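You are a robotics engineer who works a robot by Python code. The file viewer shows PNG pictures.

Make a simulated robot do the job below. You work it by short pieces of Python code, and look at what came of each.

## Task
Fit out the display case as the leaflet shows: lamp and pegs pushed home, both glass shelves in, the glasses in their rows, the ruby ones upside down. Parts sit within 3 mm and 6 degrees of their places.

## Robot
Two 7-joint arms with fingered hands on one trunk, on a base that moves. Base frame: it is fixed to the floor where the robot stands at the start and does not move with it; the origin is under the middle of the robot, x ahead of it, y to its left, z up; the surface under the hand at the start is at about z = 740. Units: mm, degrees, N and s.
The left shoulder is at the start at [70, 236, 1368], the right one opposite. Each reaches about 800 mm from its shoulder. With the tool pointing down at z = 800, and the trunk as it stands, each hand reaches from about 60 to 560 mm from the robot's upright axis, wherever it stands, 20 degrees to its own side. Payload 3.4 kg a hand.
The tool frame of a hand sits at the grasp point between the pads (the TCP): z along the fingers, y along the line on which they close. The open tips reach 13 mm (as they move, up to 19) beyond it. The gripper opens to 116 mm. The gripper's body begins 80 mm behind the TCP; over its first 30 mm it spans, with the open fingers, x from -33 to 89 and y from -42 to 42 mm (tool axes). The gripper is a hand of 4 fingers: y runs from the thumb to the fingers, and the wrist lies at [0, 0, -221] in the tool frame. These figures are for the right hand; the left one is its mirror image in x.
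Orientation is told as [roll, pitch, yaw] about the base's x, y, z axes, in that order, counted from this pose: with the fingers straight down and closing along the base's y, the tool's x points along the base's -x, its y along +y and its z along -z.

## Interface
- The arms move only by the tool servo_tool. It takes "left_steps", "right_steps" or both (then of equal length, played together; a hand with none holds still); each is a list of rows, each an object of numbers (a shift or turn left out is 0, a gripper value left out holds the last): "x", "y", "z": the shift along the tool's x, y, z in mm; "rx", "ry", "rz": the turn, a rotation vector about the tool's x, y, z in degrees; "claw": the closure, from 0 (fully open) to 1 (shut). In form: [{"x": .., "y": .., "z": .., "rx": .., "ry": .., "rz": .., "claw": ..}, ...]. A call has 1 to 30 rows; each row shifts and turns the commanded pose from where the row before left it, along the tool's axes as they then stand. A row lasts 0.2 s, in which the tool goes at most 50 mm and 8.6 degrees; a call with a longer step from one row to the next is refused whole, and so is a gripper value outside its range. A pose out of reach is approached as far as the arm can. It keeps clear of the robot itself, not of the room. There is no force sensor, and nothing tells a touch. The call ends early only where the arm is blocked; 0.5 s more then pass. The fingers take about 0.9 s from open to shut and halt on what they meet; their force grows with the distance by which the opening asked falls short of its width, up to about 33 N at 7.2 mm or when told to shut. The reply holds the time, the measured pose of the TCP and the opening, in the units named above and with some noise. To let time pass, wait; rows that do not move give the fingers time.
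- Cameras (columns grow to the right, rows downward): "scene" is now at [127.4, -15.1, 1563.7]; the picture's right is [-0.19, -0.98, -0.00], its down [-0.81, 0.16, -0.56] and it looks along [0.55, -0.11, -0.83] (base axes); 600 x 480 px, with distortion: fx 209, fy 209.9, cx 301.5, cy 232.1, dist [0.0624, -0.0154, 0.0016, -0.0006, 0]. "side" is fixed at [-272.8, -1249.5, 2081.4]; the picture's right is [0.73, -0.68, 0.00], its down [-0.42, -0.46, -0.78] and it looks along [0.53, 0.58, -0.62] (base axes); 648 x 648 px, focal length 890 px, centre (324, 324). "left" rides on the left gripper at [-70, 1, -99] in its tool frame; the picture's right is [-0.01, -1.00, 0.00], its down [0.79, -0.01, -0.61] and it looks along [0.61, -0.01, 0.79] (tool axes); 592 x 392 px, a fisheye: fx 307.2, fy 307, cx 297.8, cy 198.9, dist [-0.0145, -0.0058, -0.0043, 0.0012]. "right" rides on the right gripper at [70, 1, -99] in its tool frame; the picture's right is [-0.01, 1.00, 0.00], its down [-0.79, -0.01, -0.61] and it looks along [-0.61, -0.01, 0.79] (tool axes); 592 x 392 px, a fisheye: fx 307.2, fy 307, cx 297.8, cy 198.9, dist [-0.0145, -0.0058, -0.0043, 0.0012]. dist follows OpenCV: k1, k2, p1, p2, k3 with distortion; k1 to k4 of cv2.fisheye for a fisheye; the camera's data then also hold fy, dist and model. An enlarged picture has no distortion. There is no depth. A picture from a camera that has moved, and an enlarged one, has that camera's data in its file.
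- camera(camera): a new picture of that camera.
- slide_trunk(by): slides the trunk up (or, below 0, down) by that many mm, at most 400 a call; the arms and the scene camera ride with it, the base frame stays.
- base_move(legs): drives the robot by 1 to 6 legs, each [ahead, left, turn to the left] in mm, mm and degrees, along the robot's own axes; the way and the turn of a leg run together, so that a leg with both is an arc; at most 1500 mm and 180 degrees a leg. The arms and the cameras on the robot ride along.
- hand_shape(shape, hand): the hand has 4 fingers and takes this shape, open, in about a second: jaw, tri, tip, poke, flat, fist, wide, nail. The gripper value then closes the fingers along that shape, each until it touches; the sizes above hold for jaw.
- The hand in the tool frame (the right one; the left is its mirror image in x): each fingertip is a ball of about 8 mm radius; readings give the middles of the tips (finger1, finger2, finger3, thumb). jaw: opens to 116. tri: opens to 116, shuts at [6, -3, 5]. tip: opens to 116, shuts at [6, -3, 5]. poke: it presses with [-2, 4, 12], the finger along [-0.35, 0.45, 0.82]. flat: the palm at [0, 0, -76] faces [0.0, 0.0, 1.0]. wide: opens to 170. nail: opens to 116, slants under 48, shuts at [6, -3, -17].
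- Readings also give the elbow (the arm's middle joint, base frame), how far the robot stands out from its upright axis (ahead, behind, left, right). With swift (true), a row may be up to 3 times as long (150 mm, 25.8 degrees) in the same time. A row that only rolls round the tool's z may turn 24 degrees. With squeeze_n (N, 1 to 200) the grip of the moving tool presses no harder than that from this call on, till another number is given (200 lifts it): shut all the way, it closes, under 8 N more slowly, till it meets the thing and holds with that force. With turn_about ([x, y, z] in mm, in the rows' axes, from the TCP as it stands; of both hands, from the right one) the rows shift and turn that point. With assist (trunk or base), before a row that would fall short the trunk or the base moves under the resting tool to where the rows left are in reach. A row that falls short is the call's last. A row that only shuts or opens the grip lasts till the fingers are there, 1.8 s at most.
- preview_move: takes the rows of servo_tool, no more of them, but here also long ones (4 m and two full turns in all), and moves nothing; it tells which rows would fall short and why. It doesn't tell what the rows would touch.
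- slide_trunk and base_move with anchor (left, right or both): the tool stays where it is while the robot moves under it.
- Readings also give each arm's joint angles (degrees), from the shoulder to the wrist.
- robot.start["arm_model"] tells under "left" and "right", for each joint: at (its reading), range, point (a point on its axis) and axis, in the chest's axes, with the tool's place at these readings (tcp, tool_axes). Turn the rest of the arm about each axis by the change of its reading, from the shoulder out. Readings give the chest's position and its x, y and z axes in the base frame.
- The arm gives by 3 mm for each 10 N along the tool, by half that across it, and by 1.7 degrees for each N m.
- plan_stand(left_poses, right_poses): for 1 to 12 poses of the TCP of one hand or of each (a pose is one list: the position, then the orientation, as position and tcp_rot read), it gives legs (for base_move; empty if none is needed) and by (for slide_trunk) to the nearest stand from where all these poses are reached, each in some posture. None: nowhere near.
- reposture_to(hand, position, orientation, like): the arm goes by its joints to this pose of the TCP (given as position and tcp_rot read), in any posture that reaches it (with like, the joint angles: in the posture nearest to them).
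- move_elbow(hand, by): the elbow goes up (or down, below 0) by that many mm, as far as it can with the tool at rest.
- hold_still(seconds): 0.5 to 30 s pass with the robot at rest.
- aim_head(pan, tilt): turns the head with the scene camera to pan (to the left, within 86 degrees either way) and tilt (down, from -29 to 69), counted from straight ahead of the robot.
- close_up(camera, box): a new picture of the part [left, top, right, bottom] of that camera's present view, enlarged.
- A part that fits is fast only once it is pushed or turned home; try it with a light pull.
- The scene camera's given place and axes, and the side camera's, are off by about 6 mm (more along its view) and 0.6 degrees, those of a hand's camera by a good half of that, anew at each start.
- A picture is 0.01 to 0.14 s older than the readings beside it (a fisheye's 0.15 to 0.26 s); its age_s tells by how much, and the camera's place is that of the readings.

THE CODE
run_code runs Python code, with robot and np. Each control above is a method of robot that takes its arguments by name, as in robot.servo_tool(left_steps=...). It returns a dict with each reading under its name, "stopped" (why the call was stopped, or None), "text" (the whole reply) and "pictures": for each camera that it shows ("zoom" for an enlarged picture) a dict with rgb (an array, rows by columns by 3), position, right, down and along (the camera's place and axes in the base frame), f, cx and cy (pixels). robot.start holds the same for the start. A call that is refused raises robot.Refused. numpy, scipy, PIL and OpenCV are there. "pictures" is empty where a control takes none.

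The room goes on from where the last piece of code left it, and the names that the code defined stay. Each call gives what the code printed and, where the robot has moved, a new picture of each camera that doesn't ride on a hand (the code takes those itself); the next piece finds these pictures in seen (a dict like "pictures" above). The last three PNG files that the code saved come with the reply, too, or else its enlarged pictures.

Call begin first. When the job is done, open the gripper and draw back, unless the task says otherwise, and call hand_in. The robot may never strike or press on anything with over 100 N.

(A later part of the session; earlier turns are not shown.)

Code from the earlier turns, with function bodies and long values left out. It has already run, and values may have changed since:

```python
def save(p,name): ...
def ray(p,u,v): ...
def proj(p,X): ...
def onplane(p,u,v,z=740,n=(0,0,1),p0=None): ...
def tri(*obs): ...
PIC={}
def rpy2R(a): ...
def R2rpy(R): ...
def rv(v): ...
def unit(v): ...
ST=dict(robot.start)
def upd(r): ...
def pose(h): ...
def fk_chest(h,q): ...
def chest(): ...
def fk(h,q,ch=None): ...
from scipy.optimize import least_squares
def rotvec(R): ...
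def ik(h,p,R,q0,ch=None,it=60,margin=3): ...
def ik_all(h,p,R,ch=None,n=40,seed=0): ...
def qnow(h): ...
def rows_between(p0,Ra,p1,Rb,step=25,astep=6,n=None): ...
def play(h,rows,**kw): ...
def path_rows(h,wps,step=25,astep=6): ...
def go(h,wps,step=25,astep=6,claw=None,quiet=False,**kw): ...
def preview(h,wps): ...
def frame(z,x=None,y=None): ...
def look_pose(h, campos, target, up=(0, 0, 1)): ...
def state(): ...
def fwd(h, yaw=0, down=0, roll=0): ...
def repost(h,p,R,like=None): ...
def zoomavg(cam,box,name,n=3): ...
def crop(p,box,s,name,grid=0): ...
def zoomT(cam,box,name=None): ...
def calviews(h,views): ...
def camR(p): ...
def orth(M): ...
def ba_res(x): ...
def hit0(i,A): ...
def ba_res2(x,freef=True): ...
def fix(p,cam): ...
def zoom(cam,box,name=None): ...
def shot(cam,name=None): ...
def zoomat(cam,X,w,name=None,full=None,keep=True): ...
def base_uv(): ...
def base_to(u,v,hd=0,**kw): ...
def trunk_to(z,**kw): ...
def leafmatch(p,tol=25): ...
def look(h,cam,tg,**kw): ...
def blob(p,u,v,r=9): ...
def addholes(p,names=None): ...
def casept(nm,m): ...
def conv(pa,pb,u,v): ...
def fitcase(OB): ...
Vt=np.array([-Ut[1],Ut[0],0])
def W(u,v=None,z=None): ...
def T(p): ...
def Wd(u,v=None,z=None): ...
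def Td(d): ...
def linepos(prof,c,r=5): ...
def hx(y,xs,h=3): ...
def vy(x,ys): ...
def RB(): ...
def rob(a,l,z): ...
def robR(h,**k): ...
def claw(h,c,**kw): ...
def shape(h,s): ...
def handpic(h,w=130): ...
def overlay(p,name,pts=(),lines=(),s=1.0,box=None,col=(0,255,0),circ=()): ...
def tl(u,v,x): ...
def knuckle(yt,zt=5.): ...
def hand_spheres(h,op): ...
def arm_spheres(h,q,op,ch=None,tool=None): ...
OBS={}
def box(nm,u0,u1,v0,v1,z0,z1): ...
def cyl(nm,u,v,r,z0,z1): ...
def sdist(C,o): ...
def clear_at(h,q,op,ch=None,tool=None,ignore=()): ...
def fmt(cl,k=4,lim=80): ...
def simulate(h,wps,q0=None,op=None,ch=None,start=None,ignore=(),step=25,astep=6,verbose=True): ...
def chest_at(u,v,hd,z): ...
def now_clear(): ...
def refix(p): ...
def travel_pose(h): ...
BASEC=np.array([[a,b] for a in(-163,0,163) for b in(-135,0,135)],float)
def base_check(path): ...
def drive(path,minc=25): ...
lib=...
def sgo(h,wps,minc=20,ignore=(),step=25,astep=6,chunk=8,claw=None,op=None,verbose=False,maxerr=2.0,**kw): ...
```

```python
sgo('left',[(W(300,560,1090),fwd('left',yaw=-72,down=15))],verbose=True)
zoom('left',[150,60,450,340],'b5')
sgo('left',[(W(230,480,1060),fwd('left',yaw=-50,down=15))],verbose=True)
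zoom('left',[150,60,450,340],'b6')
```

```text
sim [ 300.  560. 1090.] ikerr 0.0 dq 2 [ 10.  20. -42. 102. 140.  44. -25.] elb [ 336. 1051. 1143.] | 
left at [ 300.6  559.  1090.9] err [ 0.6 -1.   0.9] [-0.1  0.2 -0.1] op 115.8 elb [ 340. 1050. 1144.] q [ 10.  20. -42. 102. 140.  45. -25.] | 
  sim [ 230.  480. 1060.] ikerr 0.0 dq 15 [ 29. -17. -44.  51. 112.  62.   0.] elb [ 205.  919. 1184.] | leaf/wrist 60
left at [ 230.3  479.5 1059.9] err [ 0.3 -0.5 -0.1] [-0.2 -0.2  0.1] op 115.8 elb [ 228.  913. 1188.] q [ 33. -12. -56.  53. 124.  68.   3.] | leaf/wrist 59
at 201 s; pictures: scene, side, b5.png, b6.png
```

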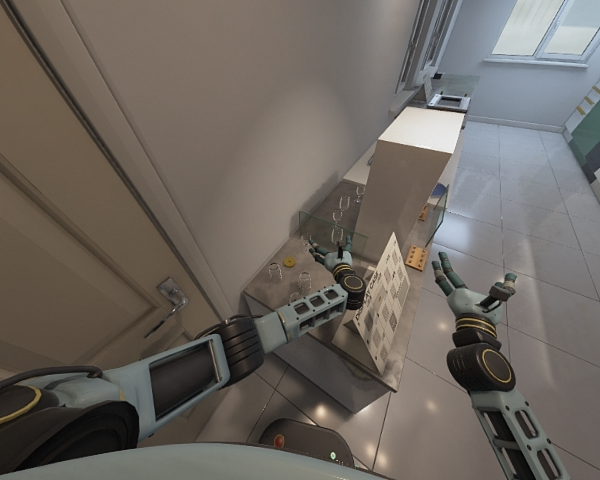

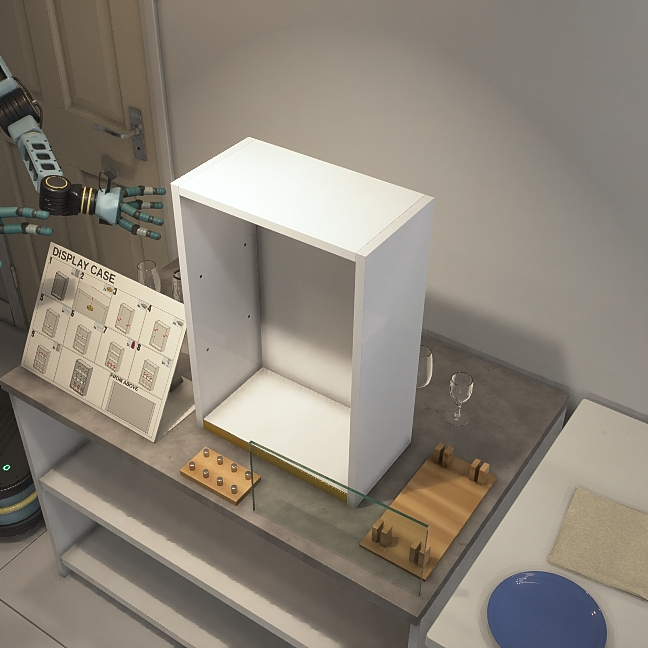

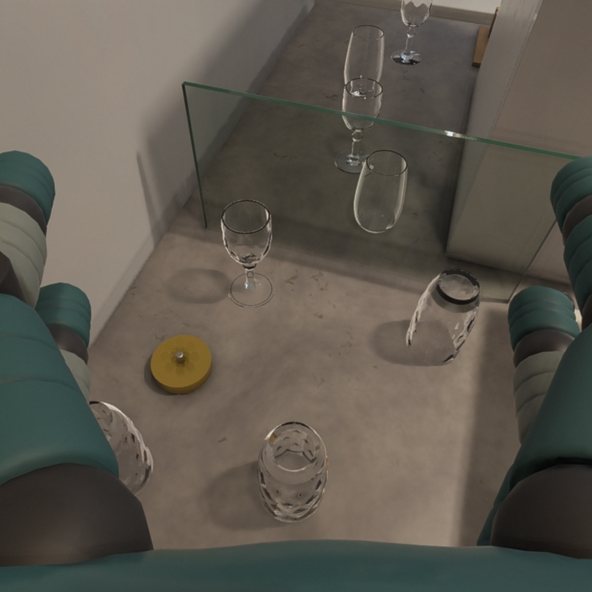

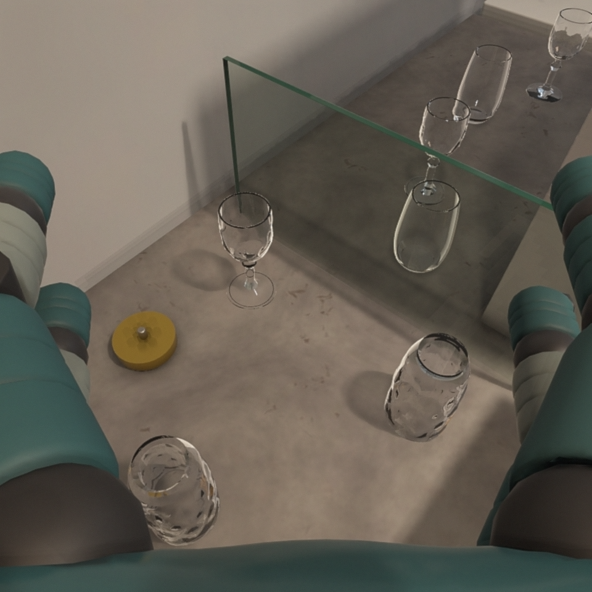

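```python
zoom('scene',[255,250,335,325],'b7')
def TR(name,*o):
    X,e=tri(*[(PIC[a],u,v) for a,u,v in o]); print(name,T(X),e); return T(X)
IT={}
IT['wine1']=TR('wine1 rim',('b5',246,217),('b6',246,210),('b4',327,88)); TR('wine1 foot',('b5',250,289),('b6',251,290),('b4',324,144))
IT['ruby3']=TR('ruby3',('b5',459,288),('b6',444,356),('b1',340,390))
IT['ruby1']=TR('ruby1',('b5',294,446),('b6',161,464))
IT['pin']=TR('pin',('b5',180,354),('b6',141,330),('b4',258,183))
IT['amberB']=TR('amberB',('b5',386,163),('b6',435,196),('b1',318,263))
IT['wine3']=TR('wine3',('b5',363,88),('b6',447,110),('b1',317,180),('b3',491,400))
IT['amberC']=TR('amberC',('b5',367,33),('b6',493,53),('b1',353,106),('b3',504,333))
IT['wine2']=TR('wine2',('b6',577,16),('b1',428,58),('b3',574,287))
TR('shelfB far top',('b5',184,83),('b6',225,58),('b1',133,173),('b3',281,379)); TR('far bottom',('b5',205,227),('b6',240,211),('b1',133,295))
print('near top',T(onplane(PIC['b1'],461,299,z=930)),T(onplane(PIC['b4'],574,91,z=930)),'near bot',T(onplane(PIC['b5'],510,299,z=742)))
print('ruby2',T(onplane(PIC['b4'],193,207,z=IT['ruby3'][2])))
print('wall',T(onplane(PIC['b5'],140,275,z=742)),T(onplane(PIC['b4'],72,302,z=742)))
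```

```text
wine1 rim [423.7 312.1 843.9] [2.3, 0.9, 3.2]
wine1 foot [425.6 312.7 732. ] [2.4, 2.3, 3.3]
ruby3 [218.5 316.9 823.7] [1.5, 0.5, 2.0]
ruby1 [315.4 508.9 832.2] [0.8, 0.8]
pin [449.  432.5 767.8] [2.4, 0.9, 2.1]
amberB [316.7 153.7 815.2] [0.8, 1.4, 1.7]
wine3 [367.4  53.  841.9] [2.9, 1.4, 1.5, 2.4]
amberC [ 399.6 -137.   819.6] [4.6, 1.2, 1.7, 4.0]
wine2 [ 343.  -255.6  845.2] [1.2, 1.1, 1.4]
shelfB far top [503.8 246.1 928.9] [3.0, 1.0, 2.4, 1.1]
far bottom [510.4 240.8 736.5] [3.6, 2.2, 4.0]
near top [145.2 242.3 930. ] [145.9 243.6 930. ] near bot [149.4 244.8 742. ]
ruby2 [465.2 531.5 823.7]
wall [549.  340.8 742. ] [545.5 665.6 742. ]
at 201 s; pictures: b7.png
```

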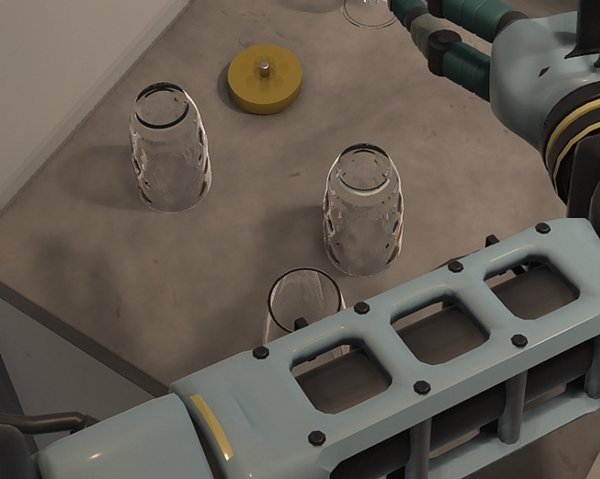

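```python
print('case corner',T(onplane(PIC['b5'],448,259,z=742)),T(onplane(PIC['b6'],483,320,z=742)),T(onplane(PIC['b1'],376,363,z=742)))
print('left only',T(tri((PIC['b5'],250,289),(PIC['b6'],251,290))[0]),T(tri((PIC['b5'],180,354),(PIC['b6'],141,330))[0]))
print('amberA',T(onplane(PIC['b7'],305,301,z=835)),'ruby1',T(onplane(PIC['b7'],364,168,z=838)),'ruby2',T(onplane(PIC['b7'],161,106,z=838)),'pin',T(onplane(PIC['b7'],264,67,z=768)))
for nm,(u,v) in dict(amberA=(300,598),ruby1=(314,512),ruby2=(457,543),wine1=(423,314),ruby3=(216,322),amberB=(314,160),amberC=(395,-128),wine2=(339,-250),wine3=(364,58)).items(): cyl(nm,u,v,35,742,860 if 'wine' in nm else 845)
box('shelfB',143,508,238,251,742,932); box('wall',552,700,-2000,690,0,2500); box('wall2',570,700,690,1900,0,2500)
def down(h,yaw,tilt=0): return fwd(h,yaw=yaw,down=90-tilt)
for b in((100,985,-80,1150),(120,975,-85,1150),(120,975,-85,1250)):
    ch=chest_at(*b); print(b)
    for q in sorted(ik_all('left',W(449,432,756),down('left',-135),ch,n=20),key=lambda q:q[2])[::2]: print('  ',q.round(0),T(fk('left',q,ch)[2][3]).round(0),fmt(clear_at('left',q,75,ch,ignore=['table'])))
```

```text
case corner [221.4 207.2 742. ] [218.1 199.8 742. ] [216.9 192.8 742. ]
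left only [429.2 310.  724.9] [453.8 430.3 760.7]
amberA [294.7 608.4 835. ] ruby1 [312. 509. 838.] ruby2 [457.1 539.2 838. ] pin [447.6 431.8 768. ]
(100, 985, -80, 1150)
   [  86.   17. -133.   40.  124.  -61.   50.] [ 450.  705. 1112.] wine1/cam 14, ruby2/knuckle 20, wall/elbow 32, wall2/elbow 48
   [  62.   20.  -61.   40. -121.   81. -129.] [ 454.  731. 1038.] wine1/cam 14, ruby2/knuckle 20, wall/elbow 34, handle/upper 42
   [ 52.  -6.  18.  40. -17. -90.  28.] [ 369.  725. 1005.] wine1/cam 14, ruby2/knuckle 20, wall/knuckle 38, ruby1/knuckle 51
   [  85.  -15.  129.   40. -120.  -62.   17.] [ 342.  685. 1109.] wine1/cam 14, ruby2/knuckle 20, wall/knuckle 38, ruby1/knuckle 51
   [  88.  -13.  139.   40. -131.  -59.   19.] [ 350.  684. 1118.] wine1/cam 14, ruby2/knuckle 20, wall/knuckle 38, ruby1/knuckle 51
(120, 975, -85, 1150)
   [  94.   27. -138.   59.  -59.   54. -120.] [ 491.  683. 1145.] wall/elbow -11, wall2/elbow 7, wine1/cam 14, ruby2/knuckle 20
   [  79.   35. -105.   59.   93.  -67.   65.] [ 516.  705. 1096.] wall/elbow -33, wall2/elbow -18, wine1/cam 14, ruby2/knuckle 20
   [  47.   26.  -38.   59. -137.   91. -125.] [481. 735. 992.] wall/elbow 12, wine1/cam 14, wall2/elbow 17, ruby2/knuckle 20
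   [  42.   -7.   21.   59.  161.   97. -154.] [357. 722. 965.] wine1/cam 14, ruby2/knuckle 20, wall/knuckle 38, ruby1/knuckle 51
   [  94.  -17.  138.   59. -122.  -53.   10.] [ 325.  653. 1146.] wine1/cam 14, ruby2/knuckle 20, wall/knuckle 38, ruby1/knuckle 51
(120, 975, -85, 1250)
   [  72.   18. -128.   32.  121.  -53.   50.] [ 445.  684. 1149.] wine1/cam 14, ruby2/knuckle 20, wall/elbow 35, ruby1/knuckle 51
   [  52.   18.  -55.   32. -127.   70. -131.] [ 444.  712. 1098.] wine1/cam 14, ruby2/knuckle 20, wall/elbow 38, ruby1/knuckle 51
   [  47.   13.  -29.   32. -150.   74. -137.] [ 427.  717. 1083.] wine1/cam 14, ruby2/knuckle 20, wall/knuckle 38, ruby1/knuckle 51
   [  46.   -3.   25.   32.  160.   75. -151.] [ 380.  711. 1080.] wine1/cam 14, ruby2/knuckle 20, wall/knuckle 38, ruby1/knuckle 51
   [  72.   -8.  131.   32. -120.  -53.   20.] [ 366.  670. 1149.] wine1/cam 14, ruby2/knuckle 20, wall/knuckle 38, ruby1/knuckle 51
at 201 s; pictures: none, as the robot has not moved
```

```python
def settle(t=0.6): upd(robot.hold_still(seconds=t))
sgo('right',[(W(-330,520,1200),fwd('right',yaw=-105))])
sgo('left',[(W(230,540,1200),fwd('left',yaw=-85,down=5))])
drive([(0,1040,-82),(90,985,-82)])
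state(); now_clear()
ch=chest_at(*base_uv(),1160)
P,R=pose('right'); print(fmt(clear_at('right',qnow('right'),116,ch),lim=200)); print(fmt(clear_at('left',qnow('left'),116,ch),lim=200))
```

```text
right at [-331.9  518.8 1199.3] err [-1.9 -1.2 -0.7] [ 0.2 -0.1  0.5] op 115.2 elb [-362. 1027. 1216.] q [-49.  21.  27. 135. 126.  34.  -3.] | 
left at [ 230.4  540.9 1199.6] err [ 0.4  0.9 -0.4] [ 0.4  0.1 -0. ] op 115.8 elb [ 390. 1006. 1181.] q [ 27.  28. -57. 112. 147.  48. -21.] | handle/elbow 55
base path: handle/lelbow 10, table/BASE 31, wall2/lelbow 40, wall/lelbow 100, cabinet/BASE 102
Traceback (most recent call last):
  File "code43", line 5, in <module>
    drive([(0,1040,-82),(90,985,-82)])
    ~~~~~^^^^^^^^^^^^^^^^^^^^^^^^^^^^^
  File "code37", line 19, in drive
    if base_check(path)<minc: raise RuntimeError('too tight')
                              ^^^^^^^^^^^^^^^^^^^^^^^^^^^^^^^
RuntimeError: too tight
at 205 s; pictures: scene, side
```

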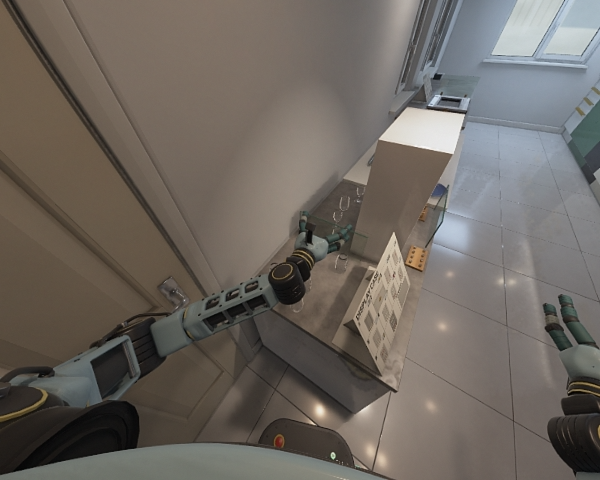

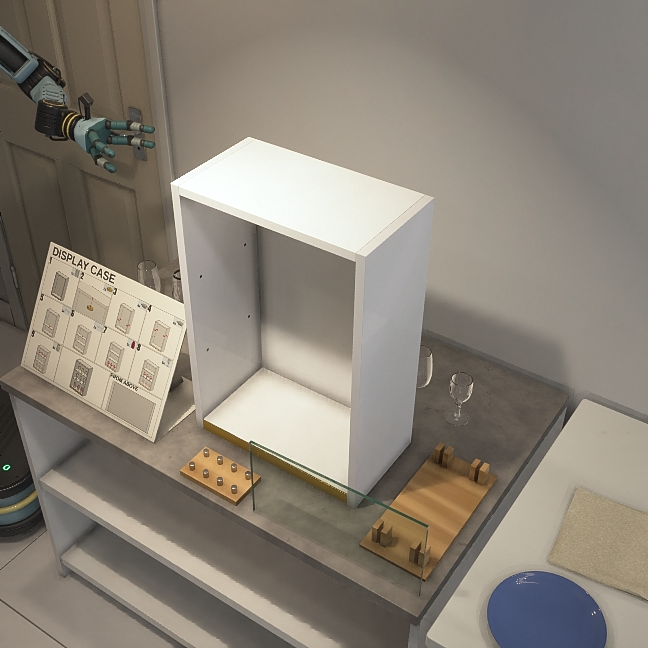

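```python
r=upd(robot.move_elbow(hand='left',by=-50)); print(r['stopped'],qnow('left'),T(ST['left_elbow']))
wps=[(W(230,520,1200),fwd('left',yaw=-110,down=-10)),(W(200,520,1200),fwd('left',yaw=-135,down=0)),(W(230,530,1150),fwd('left',yaw=-135,down=45)),(W(290,540,1080),down('left',-135))]
simulate('left',wps); preview('left',wps);
```

```text
None [ 10.1  13.3 -38.1 112.1 150.2  36.9 -46.2] [ 309.9 1037.5 1136.8]
  sim [ 230.  520. 1200.] ikerr 0.0 dq 10 [ 19.  23. -37.  93. 160.  -8. -40.] elb [ 363. 1024. 1161.] | handle/elbow 71
  sim [ 200.  520. 1200.] ikerr 0.0 dq 6 [ 48.  35. -65.  83. 160. -26. -15.] elb [ 437.  967. 1249.] | handle/elbow 48, wall2/elbow 61
  sim [ 230.  530. 1150.] ikerr 0.0 dq 9 [ 104.   28. -127.   84.  145.  -23.   41.] elb [ 434.  897. 1444.] | wall2/elbow 30
  sim [ 290.  540. 1080.] ikerr 0.0 dq 9 [  98.   -4. -144.   43.  140.  -64.   53.] elb [ 310.  822. 1416.] | wall2/elbow 77
every row is in reach
left fingertips at the last pose, as now bent (base frame): [[728.0, 268.0, 1074.0], [749.0, 301.0, 1074.0], [637.0, 371.0, 1074.0], [617.0, 339.0, 1074.0]]
at 207 s; pictures: scene, side
```

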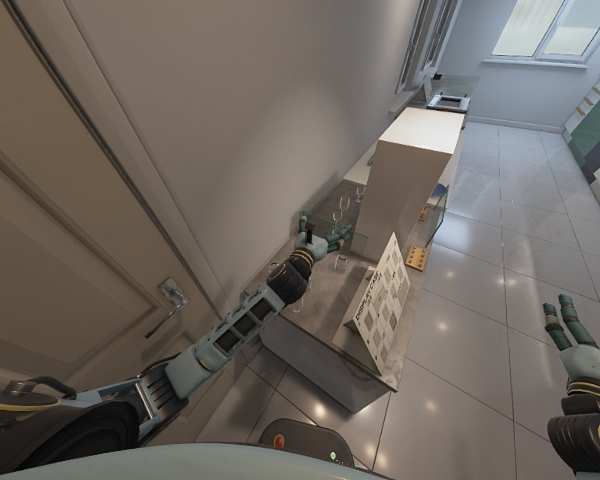

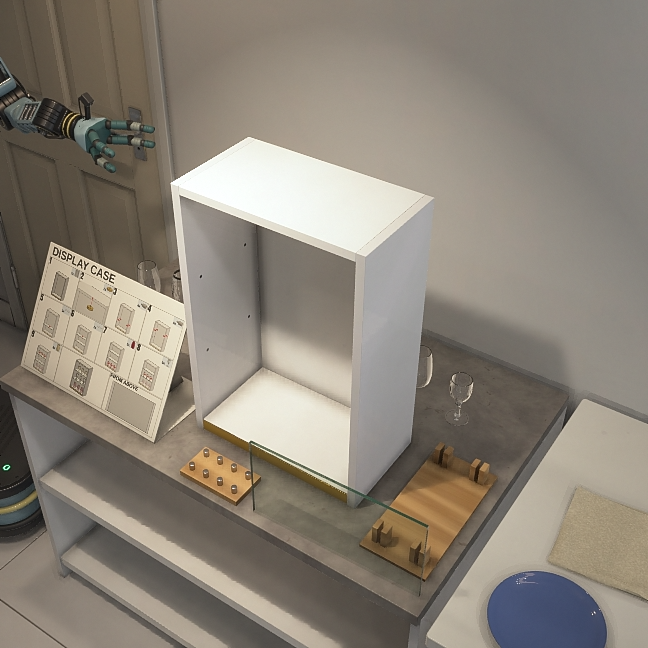

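```python
lib='''
def jwps(h,qs,q0=None,ch=None,dq=6):
    q=qnow(h) if q0 is None else np.array(q0,float); out=[]
    off=pose(h)[0]-fk(h,q,ch)[0] if q0 is None and ch is None else np.zeros(3)
    for q1 in qs:
        q1=np.array(q1,float); n=max(1,int(np.ceil(np.abs(q1-q).max()/dq)))
        for i in range(1,n+1):
            P,R,_,_=fk(h,q+(q1-q)*i/n,ch); out.append((P+off,R))
        q=q1
    return out
def jcheck(h,qs,q0=None,ch=None,op=None,ignore=()):
    q=qnow(h) if q0 is None else np.array(q0,float); op=ST[h+'_opening'] if op is None else op; cl={}; lo=1e9
    for q1 in qs:
        q1=np.array(q1,float)
        for t in np.linspace(0,1,25):
            qq=q+(q1-q)*t; lo=min(lo,fk(h,qq,ch)[0][2])
            for k,v in clear_at(h,qq,op,ch,None,ignore).items():
                if k not in cl or v[0]<cl[k][0]: cl[k]=v
        q=q1
    print('joint path:',fmt(cl,5,200),'lowest tcp',round(lo)); return min(v[0] for v in cl.values())
'''
exec(lib); open('lib6.py','w').write(lib)
qt,e=ik('left',W(260,600,1030),down('left',-135),[30,0,-10,75,10,-80,50]); print(qt,e,T(fk('left',qt)[2][3]))
qm=np.array([15,8,-25,105,90,0,5.])
jcheck('left',[qm,qt]); wps=jwps('left',[qm,qt]); print(len(wps))
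print(simulate('left',wps,verbose=False)[:3])
```

```text
[  36.8   -7.4  -22.    68.4    7.7 -105.1   47. ] 0.0011869265056970943 [ 266.8  900.4 1199.6]
joint path: leaf/tip 78, handle/elbow 120, leafstand/tip 139, ruby1/tip 171, amberA/tip 172 lowest tcp 1030
29
(14.790325697785635, np.float64(61.7755596706009), array([ 101.5,    1.2, -144. ,   66.6,  130.7,  -49.8,   67. ]))
at 207 s; pictures: none, as the robot has not moved
```

```python
drive([(-80,1040,-68)])
def jgo(h,qs,minc=30,ignore=(),tol=12):
    if jcheck(h,qs,ignore=ignore)<minc: raise RuntimeError('too tight')
    for q in qs:
        P,R,_,_=fk(h,q); Pn,Rn,_,_=fk(h,qnow(h)); P=P+(pose(h)[0]-Pn)
        r=upd(robot.reposture_to(hand=h,position=[float(x) for x in P],orientation=[float(x) for x in R2rpy(R)],like=[float(x) for x in q]))
        print(h,r['stopped'],T(pose(h)[0]),qnow(h).round(0),'dq',(qnow(h)-q).round(0))
        if r['stopped'] or np.abs(qnow(h)-q).max()>tol*3: raise RuntimeError('other posture')
qt=np.array([36.8,-3,-22,75,8,-100,47.])
jgo('left',[[14,10,-28,108,105,15,-5],[20,6,-24,100,65,-35,20],qt])
now_clear()
```

```text
base path: table/BASE 64, cabinet/BASE 65, handle/lelbow 118
base None [ -82.3 1038.9  -67.9]
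joint path: leaf/tip 62, leafstand/tip 142, handle/elbow 194 lowest tcp 1057
left None [ 203.   506.  1335.2] [ 34.  32. -54. 108. 111.  40.  13.] dq [ 20.  22. -26.  -0.   6.  25.  18.]
left None [  88.3  483.7 1260.3] [ 20.   6. -24. 100.  66. -35.  20.] dq [ 0.  0. -0.  0.  0.  0. -0.]
left None [ 223.3  544.6 1057.8] [  36.   -3.  -21.   76.    7. -100.   46.] dq [-0. -0.  1.  1. -1.  0. -0.]
left leaf/tip 91, leafstand/tip 147
right
at 215 s; pictures: scene, side
```

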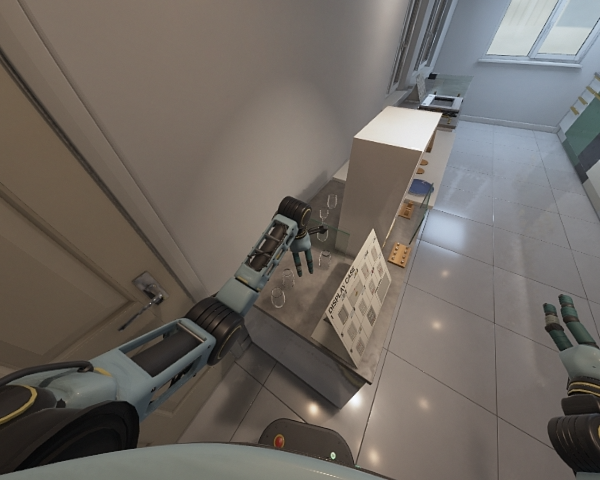

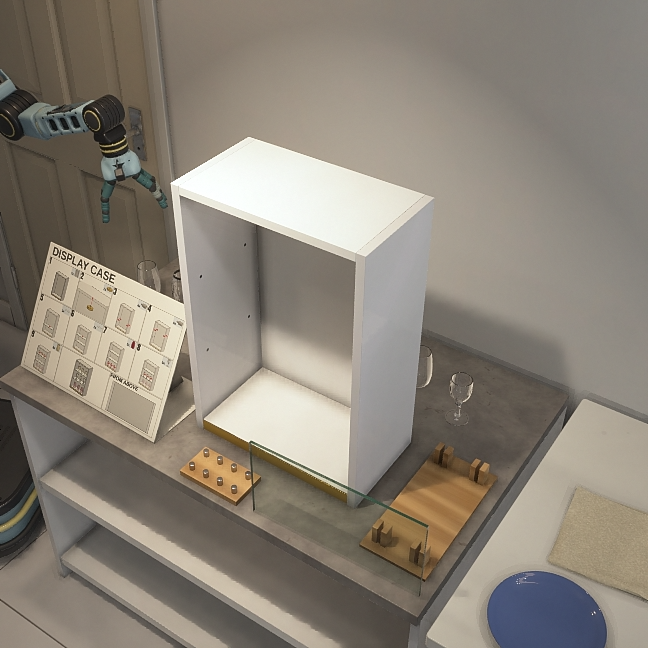

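```python
drive([(0,1030,-68),(0,1030,-82),(90,985,-82)])
sgo('left',[(W(425,450,1057),down('left',-135))],verbose=True)
def trunk_safe(z,minc=25,ignore=()):
    c,Rb=chest(); out={}
    for zz in np.linspace(c[2],z,8):
        for h in('left','right'):
            P,R=pose(h)
            for k,val in clear_at(h,qnow(h),ST[h+'_opening'],(np.r_[c[:2],zz],Rb),(P+[0,0,zz-c[2]],R),ignore).items():
                if k not in out or val[0]<out[k][0]: out[k]=(val[0],h[0]+val[1])
    print('trunk:',fmt(out))
    if min(v[0] for v in out.values())<minc: raise RuntimeError('too tight')
    trunk_to(z)
trunk_safe(1240)
settle(); shot('left','a'); now_clear()
```

```text
base path: table/BASE 31, leaf/ltip 57, cabinet/BASE 65, leafstand/ltip 138, handle/lelbow 140
base None [   1.4 1029.1  -67.7]
base None [   1.  1029.5  -82.4]
base None [ 89.3 986.6 -82.2]
  sim [ 425.  450. 1057.] ikerr 0.0 dq 3 [  44.    9.   -9.   63.   13. -106.   41.] elb [ 398.  749. 1223.] | wall/tip 58
left at [ 425.6  451.7 1056.8] err [ 0.6  1.7 -0.2] [-0.1  0.3  0.1] op 115.8 elb [ 399.  753. 1216.] q [  42.    9.   -8.   66.   13. -107.   41.] | wall/tip 58
trunk: ruby1/ltip 45, wine1/ltip 52, ruby2/ltip 52, wall/ltip 58
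chest z 1240.4
left ruby1/tip 46, wine1/tip 52, ruby2/tip 52, wall/tip 57
right cabinet/elbow 183
at 225 s; pictures: scene, side, a.png
```

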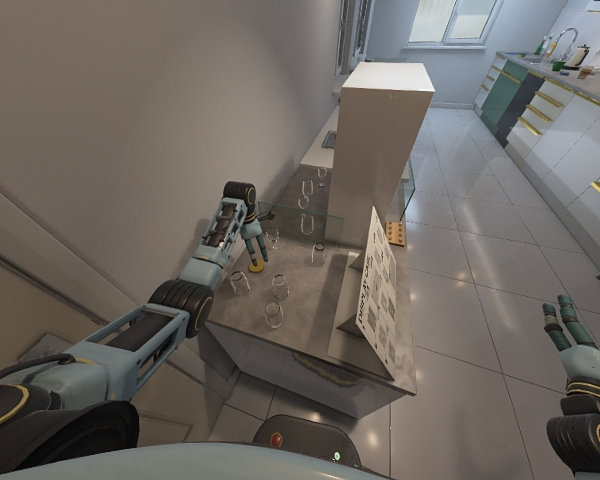

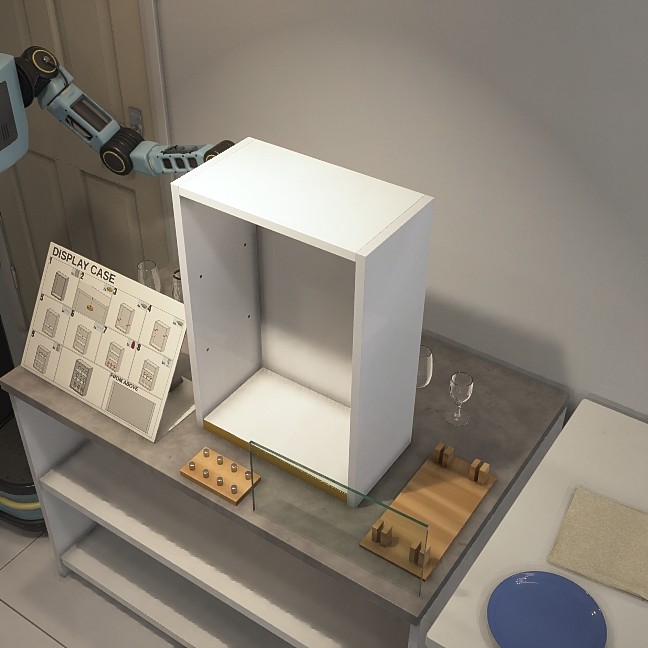

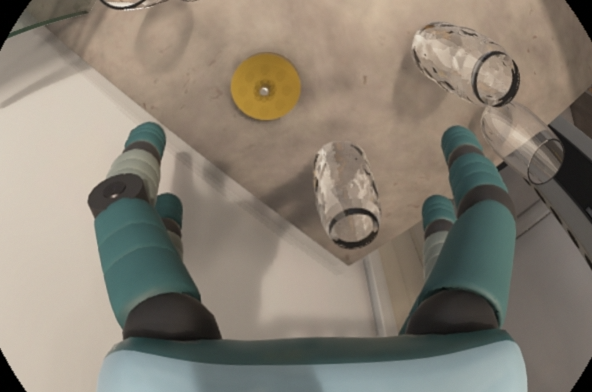

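```python
zoom('left',[215,35,315,135],'lp1')
zoom('scene',[215,215,345,335],'hs1')
zoom('left',[290,10,570,270],'gl1')
```

```text
at 225 s; pictures: lp1.png, hs1.png, gl1.png
```

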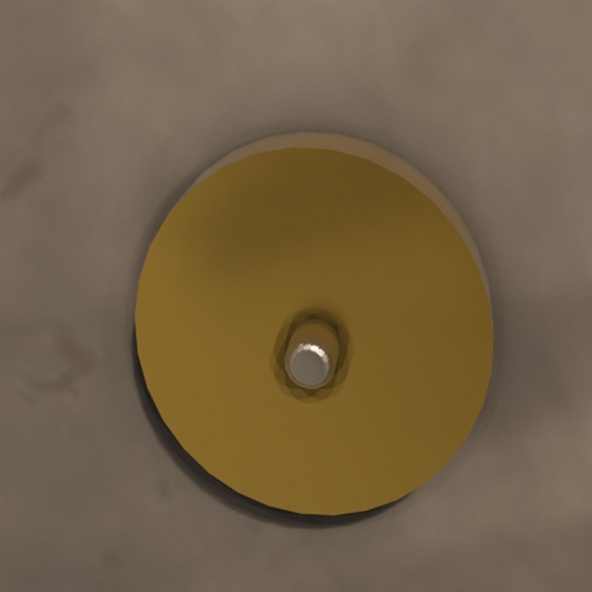

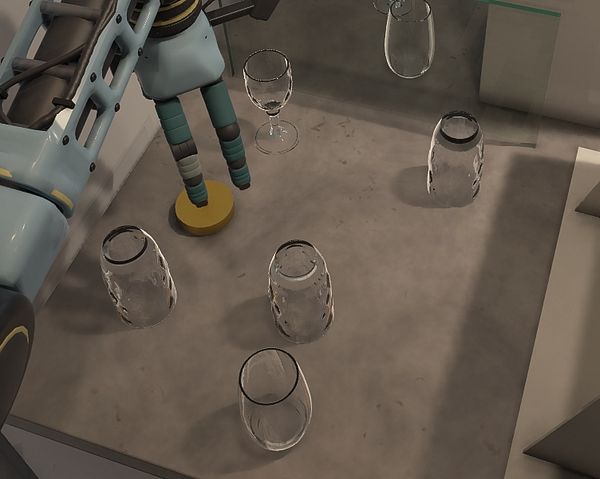

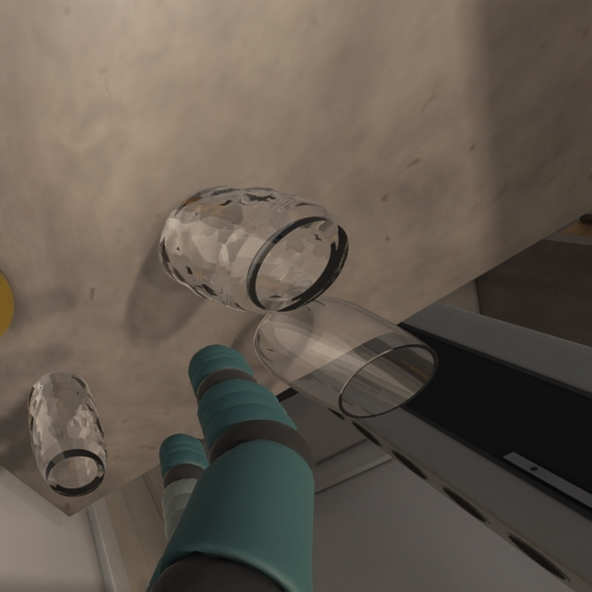

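```python
def circfit(obs,z=None,z0=800):
    def res(x):
        zz=x[3] if z is None else z
        return [np.linalg.norm(T(onplane(p,u,v,z=zz))[:2]-x[:2])-x[2] for p,pts in obs for u,v in pts]
    c=np.mean([T(onplane(obs[0][0],u,v,z=z0 if z is None else z)) for u,v in obs[0][1]],0)
    s=least_squares(res,np.r_[c[:2],25,[z0] if z is None else []]); return s.x,float(np.sqrt(np.mean(s.fun**2)).round(2))
lp=[(136,315),(312,148),(493,335),(330,515),(190,188),(440,205),(445,470),(200,462)]
print('lamp',circfit([(PIC['lp1'],lp),(PIC['hs1'],[(176,207),(234,202),(203,227),(228,218),(182,220),(222,183)])],z0=756))
print('lamp z756',circfit([(PIC['lp1'],lp)],z=756),circfit([(PIC['hs1'],[(176,207),(234,202),(203,227),(228,218),(182,220),(222,183)])],z=756))
print('pin',T(tri((PIC['lp1'],309,368),(PIC['b7'],264,67))[0]), 'dia',np.linalg.norm(onplane(PIC['lp1'],285,366,z=766)-onplane(PIC['lp1'],335,366,z=766)))
X=onplane(PIC['hs1'],203,227,z=756); print('thick',756-T(onplane(PIC['hs1'],203,236,n=Vt,p0=X))[2])
print('amberA',circfit([(PIC['gl1'],[(339,403),(365,417),(415,396),(438,360),(410,346),(365,367)]),(PIC['hs1'],[(239,376),(268,348),(298,374),(269,404)])]))
print('ruby1',circfit([(PIC['gl1'],[(248,290),(272,311),(325,290),(348,245),(320,217),(272,238)]),(PIC['hs1'],[(273,260),(294,240),(317,260),(294,279)])]))
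print('ruby2',circfit([(PIC['gl1'],[(45,472),(72,495),(105,470),(72,449)]),(PIC['hs1'],[(103,246),(124,225),(147,244),(125,264)])]))
print('wine1',circfit([(PIC['b6'],[(219,210),(246,192),(273,210),(246,229)]),(PIC['hs1'],[(244,65),(267,49),(290,66),(267,83)])]))
print('wine1 foot',circfit([(PIC['hs1'],[(255,136),(277,120),(299,137),(277,154)])],z=744))
```

```text
lamp (array([445.8, 431.8,  28.5, 760. ]), 1.31)
lamp z756 (array([448.3, 432.7,  28.7]), 0.23) (array([445.8, 429.2,  28.8]), 0.75)
pin [447.7 432.3 768.8] dia 7.761913513220972
thick 16.82668783177644
amberA (array([296.4, 607.4,  22. , 831.9]), 1.15)
ruby1 (array([313.4, 508.6,  18.9, 835.9]), 1.01)
ruby2 (array([456.3, 536.7,  19.4, 836. ]), 0.75)
wine1 (array([413.8, 322.2,  23.1, 857.6]), 0.8)
wine1 foot (array([416.3, 317.8,  24.2]), 0.12)
at 225 s; pictures: none, as the robot has not moved
```

```python
def opening(h,w,**kw):
    claw(h,np.clip(1-w/116,0,1),**kw); return ST[h+'_opening']
print(opening('left',68))
sgo('left',[(W(447.5,432,900),down('left',-140))],verbose=True)
trunk_safe(1160,minc=15)
settle(); now_clear(); print(T(pose('left')[0]))
p=zoomat('left',W(447.5,432,758),150,'lp2')
def ring(c,r,n=(0,0,1),k=40):
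    F=frame(n,x=[.3,.5,.1]); a=np.linspace(0,2*np.pi,k+1); return c+r*(np.cos(a)[:,None]*F[:,0]+np.sin(a)[:,None]*F[:,1])
overlay(p,'lp2',lines=[ring(W(447.5,432,758),28),ring(W(447.5,432,769),3)])
```

```text
66.0
  sim [447.5 432.  900. ] ikerr 0.0 dq 7 [  50.   10.  -10.   53.   14. -102.   34.] elb [ 407.  732. 1088.] | wall/knuckle 43, ruby2/tip 51, wine1/tip 51, ruby1/tip 71
left at [446.6 432.8 899.1] err [-0.9  0.8 -0.9] [-0.  -0.3  0.2] op 66.4 elb [ 407.  735. 1086.] q [  49.   10.  -10.   55.   14. -102.   34.] | wall/knuckle 44, wine1/tip 50, ruby2/tip 52
trunk: ruby2/ldist 19, wine1/lknuckle 31, wall/lknuckle 44, ruby1/lknuckle 51
chest z 1157.9
left ruby2/dist 20, wine1/knuckle 31, wall/knuckle 43, ruby1/knuckle 52
right cabinet/elbow 182
[446.9 432.4 819.8]
at 231 s; pictures: scene, side, lp2.png
```

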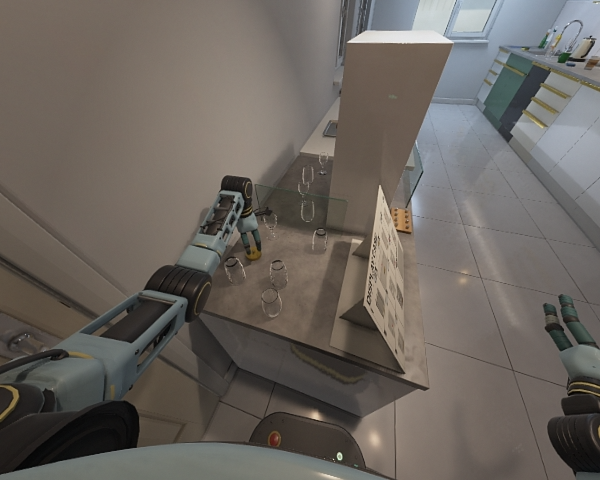

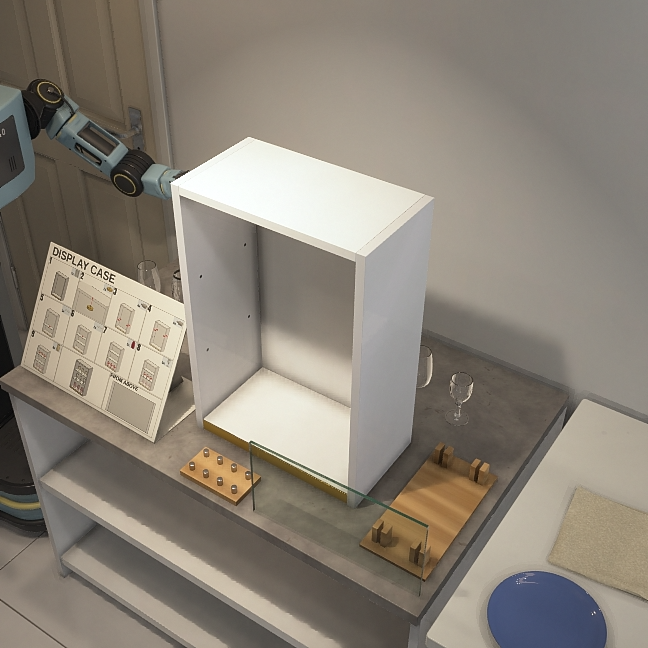

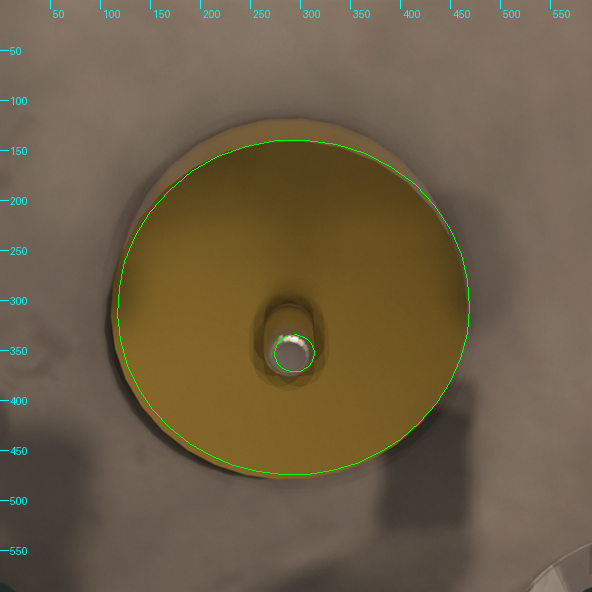

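```python
print(circfit([(PIC['lp1'],lp),(PIC['lp2'],[(111,312),(290,140),(467,305),(290,479),(160,430),(420,425)])],z0=756))
sgo('left',[(W(448,431.5,775),down('left',-140))],minc=8,ignore=['table'],step=10)
sgo('left',[(W(448,431.5,758.5),down('left',-140))],minc=8,ignore=['table'],step=4)
settle(); shot('left','a'); zoomat('scene',W(448,432,760),70,'b')
```

```text
(array([448.5, 432.5,  28.7, 756.6]), 0.34)
left at [448.1 432.  774.8] err [ 0.1  0.5 -0.2] [-0.  -0.3  0.2] op 66.4 elb [ 403.  734. 1000.] q [ 48.  10. -10.  48.  14. -95.  33.] | ruby2/knuckle 17, wine1/cam 26, wall/knuckle 42
left at [446.6 431.2 757.2] err [-1.4 -0.3 -1.3] [ 0.2  0.3 -0.3] op 66.4 elb [ 400.  733. 1003.] q [ 49.   9. -10.  42.  14. -91.  32.] | ruby2/knuckle 18, wine1/cam 20, wall/knuckle 43
at 234 s; pictures: scene, side, a.png, b.png
```

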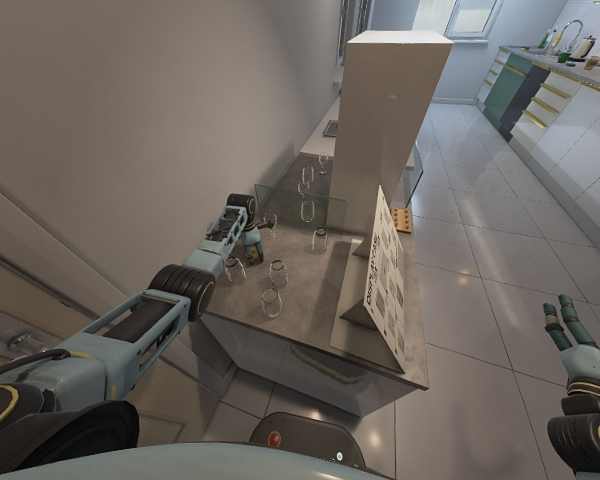

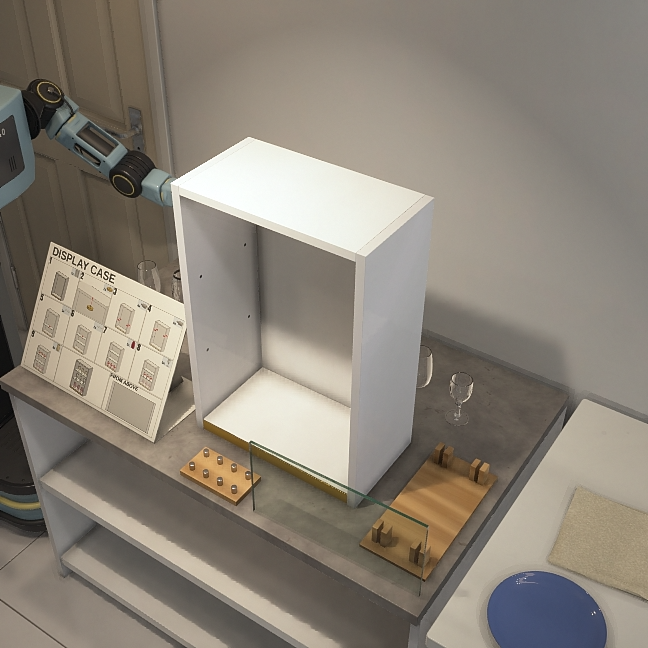

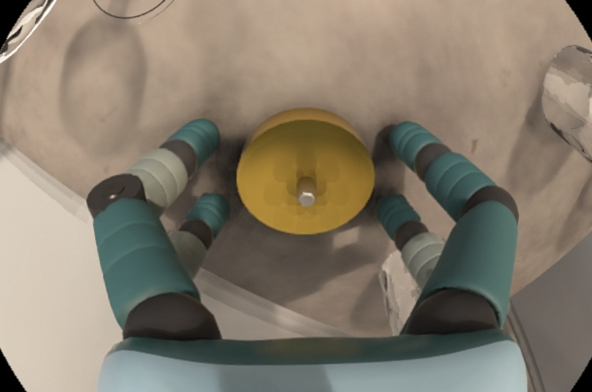

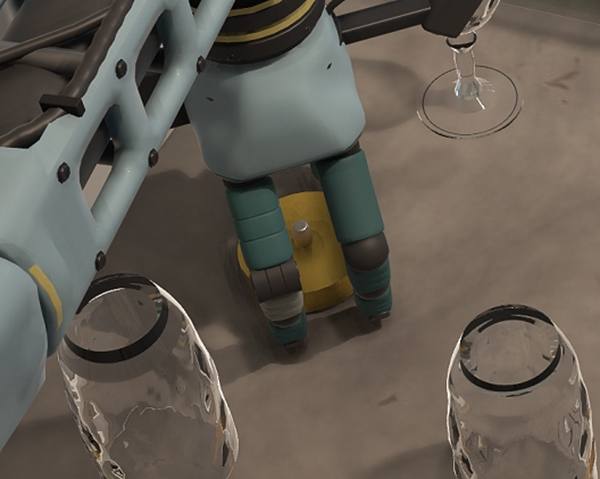

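```python
print(claw('left',1,squeeze_n=18),ST['left_fingertips'])
P,R=pose('left')
sgo('left',[(P+[0,0,40],R)],minc=8,ignore=['table'],step=8)
settle(); print(ST['left_opening'],ST['left_fingertips']); zoom('left',[200,80,400,280],'lp3'); zoomat('scene',pose('left')[0],70,'b')
```

```text
40.7 [[-19.0, 28.6, 3.1], [19.2, 29.9, 4.0], [18.8, -27.7, 3.6], [-18.4, -24.4, 2.8]]
left at [447.  430.1 798.3] err [ 0.4 -1.   1. ] [-0.1 -0.1  0. ] op 40.2 elb [ 404.  736. 1004.] q [ 49.  10.  -9.  50.  14. -99.  33.] | ruby2/knuckle 21, wine1/knuckle 30, wall/knuckle 46
40.2 [[-18.6, 27.0, 4.6], [19.2, 29.9, 4.0], [18.8, -27.7, 3.6], [-20.0, -24.9, 3.1]]
at 238 s; pictures: scene, side, lp3.png, b.png
```

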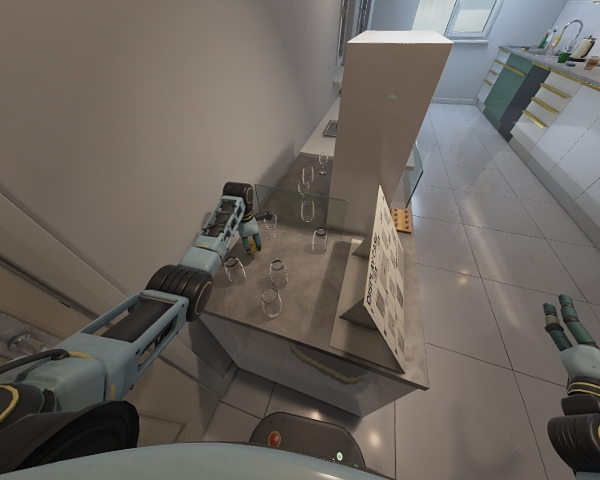

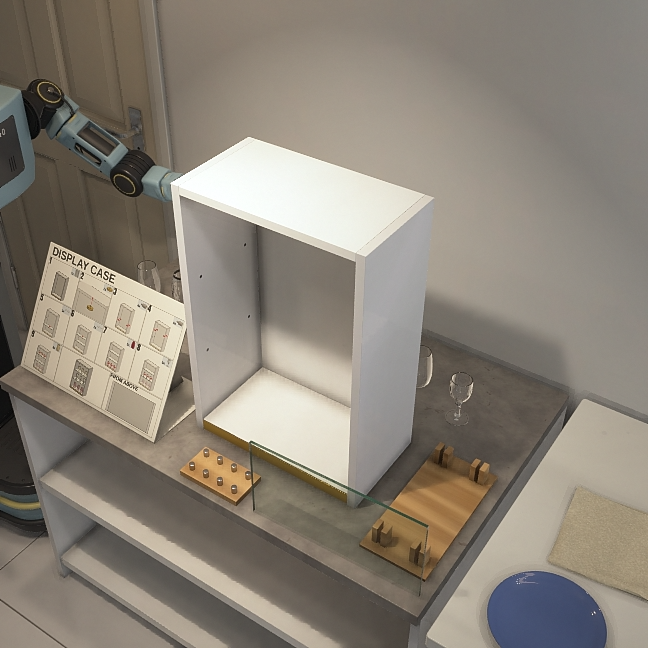

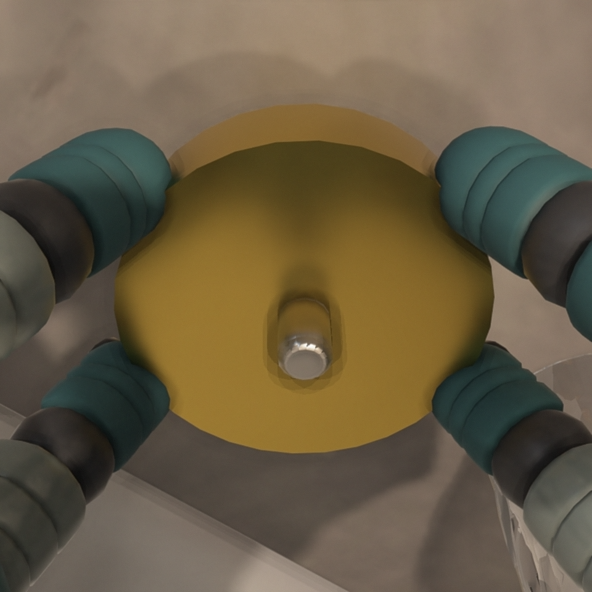

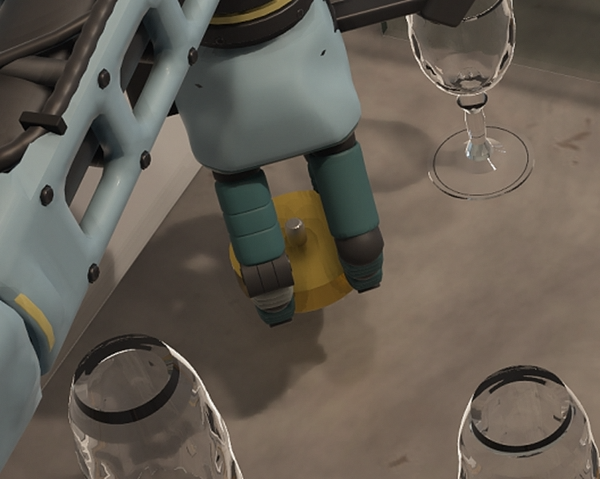

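```python
trunk_safe(1400,minc=15)
wps=[(W(330,500,1100),fwd('left',yaw=-135,down=65)),(W(200,500,1220),fwd('left',yaw=-135,down=20))]
sgo('left',wps,verbose=True)
sgo('right',[(rob(560,-200,-200),robR('right',yaw=-15))],verbose=True)
state()
```

```text
trunk: ruby2/lknuckle 21, wine1/lknuckle 30, table/ltip 42, wall/lknuckle 46
chest z 1398.9
  sim [ 330.  500. 1100.] ikerr 0.0 dq 12 [  20.    2.    0.  104.   23. -107.   47.] elb [ 361.  830. 1152.] | wall/wrist 62, handle/elbow 73
  sim [ 200.  500. 1220.] ikerr 0.0 dq 4 [  3. -17.   2. 125.  39. -84.  42.] elb [ 261.  894. 1140.] | 
left at [ 198.8  499.4 1222. ] err [-1.2 -0.6  2. ] [-0.3  0.1  0. ] op 40.2 elb [ 287.  899. 1134.] q [  3. -10.  -1. 125.  42. -80.  46.] | 
  sim [ -33.3  404.8 1200.3] ikerr 0.0 dq 4 [ -3.  12. -24. 116. 119.  47. -26.] elb [-176.  867. 1129.] | 
right at [ -32.9  405.3 1200.5] err [0.4 0.5 0.2] [0.3 0.1 0.2] op 115.2 elb [-176.  868. 1129.] q [ -4.  12. -24. 118. 119.  46. -27.] | 
t 251.1; robot x, y, heading [389.0, 711.2, -69.6]; chest position [390.3, 708.3, 1400.5]; trunk travel left (down, up) [-907.0, 33.0]; stands out [587.0, 263.0, 297.0, 343.0]; head pan, tilt [10.1, 45.0]; 
left [603.2, 261.5, 1220.6] [0.4, -70.3, -122.7] 40.2 jaw elbow [602.0, 674.1, 1132.0] [2.3, -10.4, -1.1, 125.7, 42.3, -79.7, 46.0]
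right [397.0, 117.2, 1200.5] [34.5, 89.7, 130.1] 115.2 jaw elbow [156.0, 537.4, 1128.6] [-3.6, 11.7, -24.1, 117.6, 119.1, 46.5, -27.1]
at 251 s; pictures: scene, side
```

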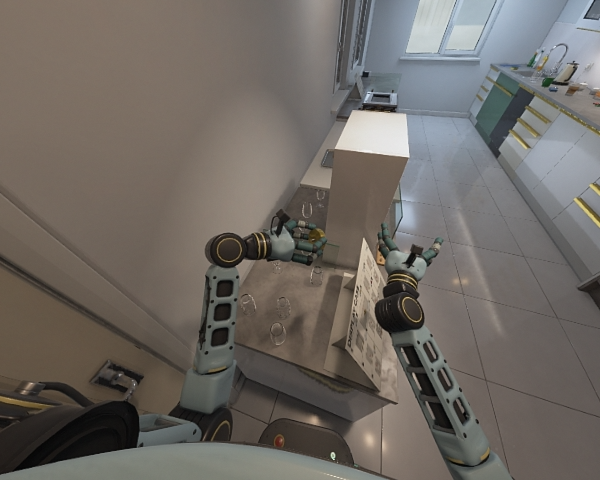

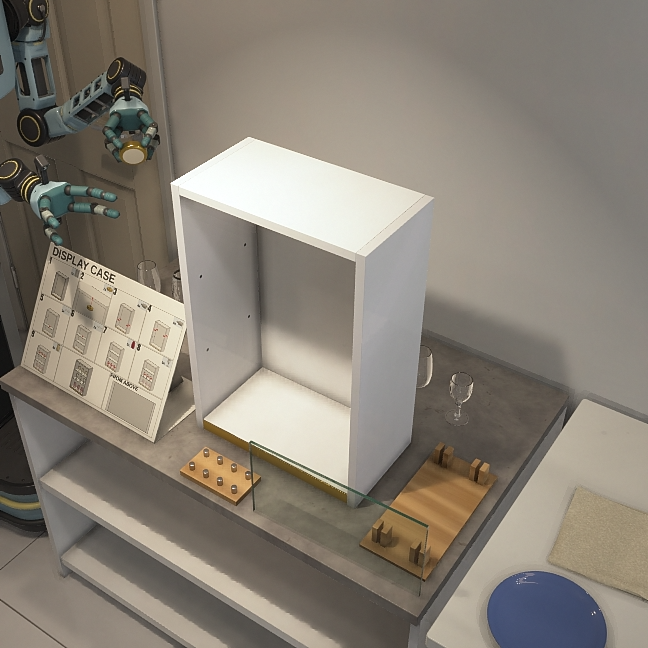

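```python
drive([(0,1035,-68),(-240,985,-68),(-480,880,-68),(-800,650,-68),(-800,650,0),(-800,150,0)])
upd(robot.aim_head(pan=0,tilt=45)); state()
```

```text
base path: table/BASE 33, cabinet/BASE 54, handle/lelbow 139
base None [   3.1 1028.3  -68. ]
base None [-245.   984.4  -68. ]
base None [-480.3  882.7  -68.1]
base None [-800.2  650.3  -68. ]
base None [-800.3  652.7    0.3]
base None [-798.   146.7    1. ]
t 272.6; robot x, y, heading [-292.9, -302.6, 13.6]; chest position [-292.4, -298.6, 1400.6]; trunk travel left (down, up) [-907.0, 33.0]; stands out [588.0, 263.0, 297.0, 343.0]; head pan, tilt [0.1, 45.0]; 
left [178.7, -144.4, 1220.0] [0.2, -70.0, -39.8] 40.0 jaw elbow [-229.9, -92.5, 1133.4] [2.6, -10.3, -1.2, 125.7, 41.9, -80.1, 46.4]
right [293.8, -366.8, 1201.3] [34.5, 89.8, -147.3] 115.2 jaw elbow [-150.8, -556.1, 1127.9] [-3.6, 11.7, -24.1, 117.5, 119.0, 46.5, -27.0]
at 273 s; pictures: scene, side
```

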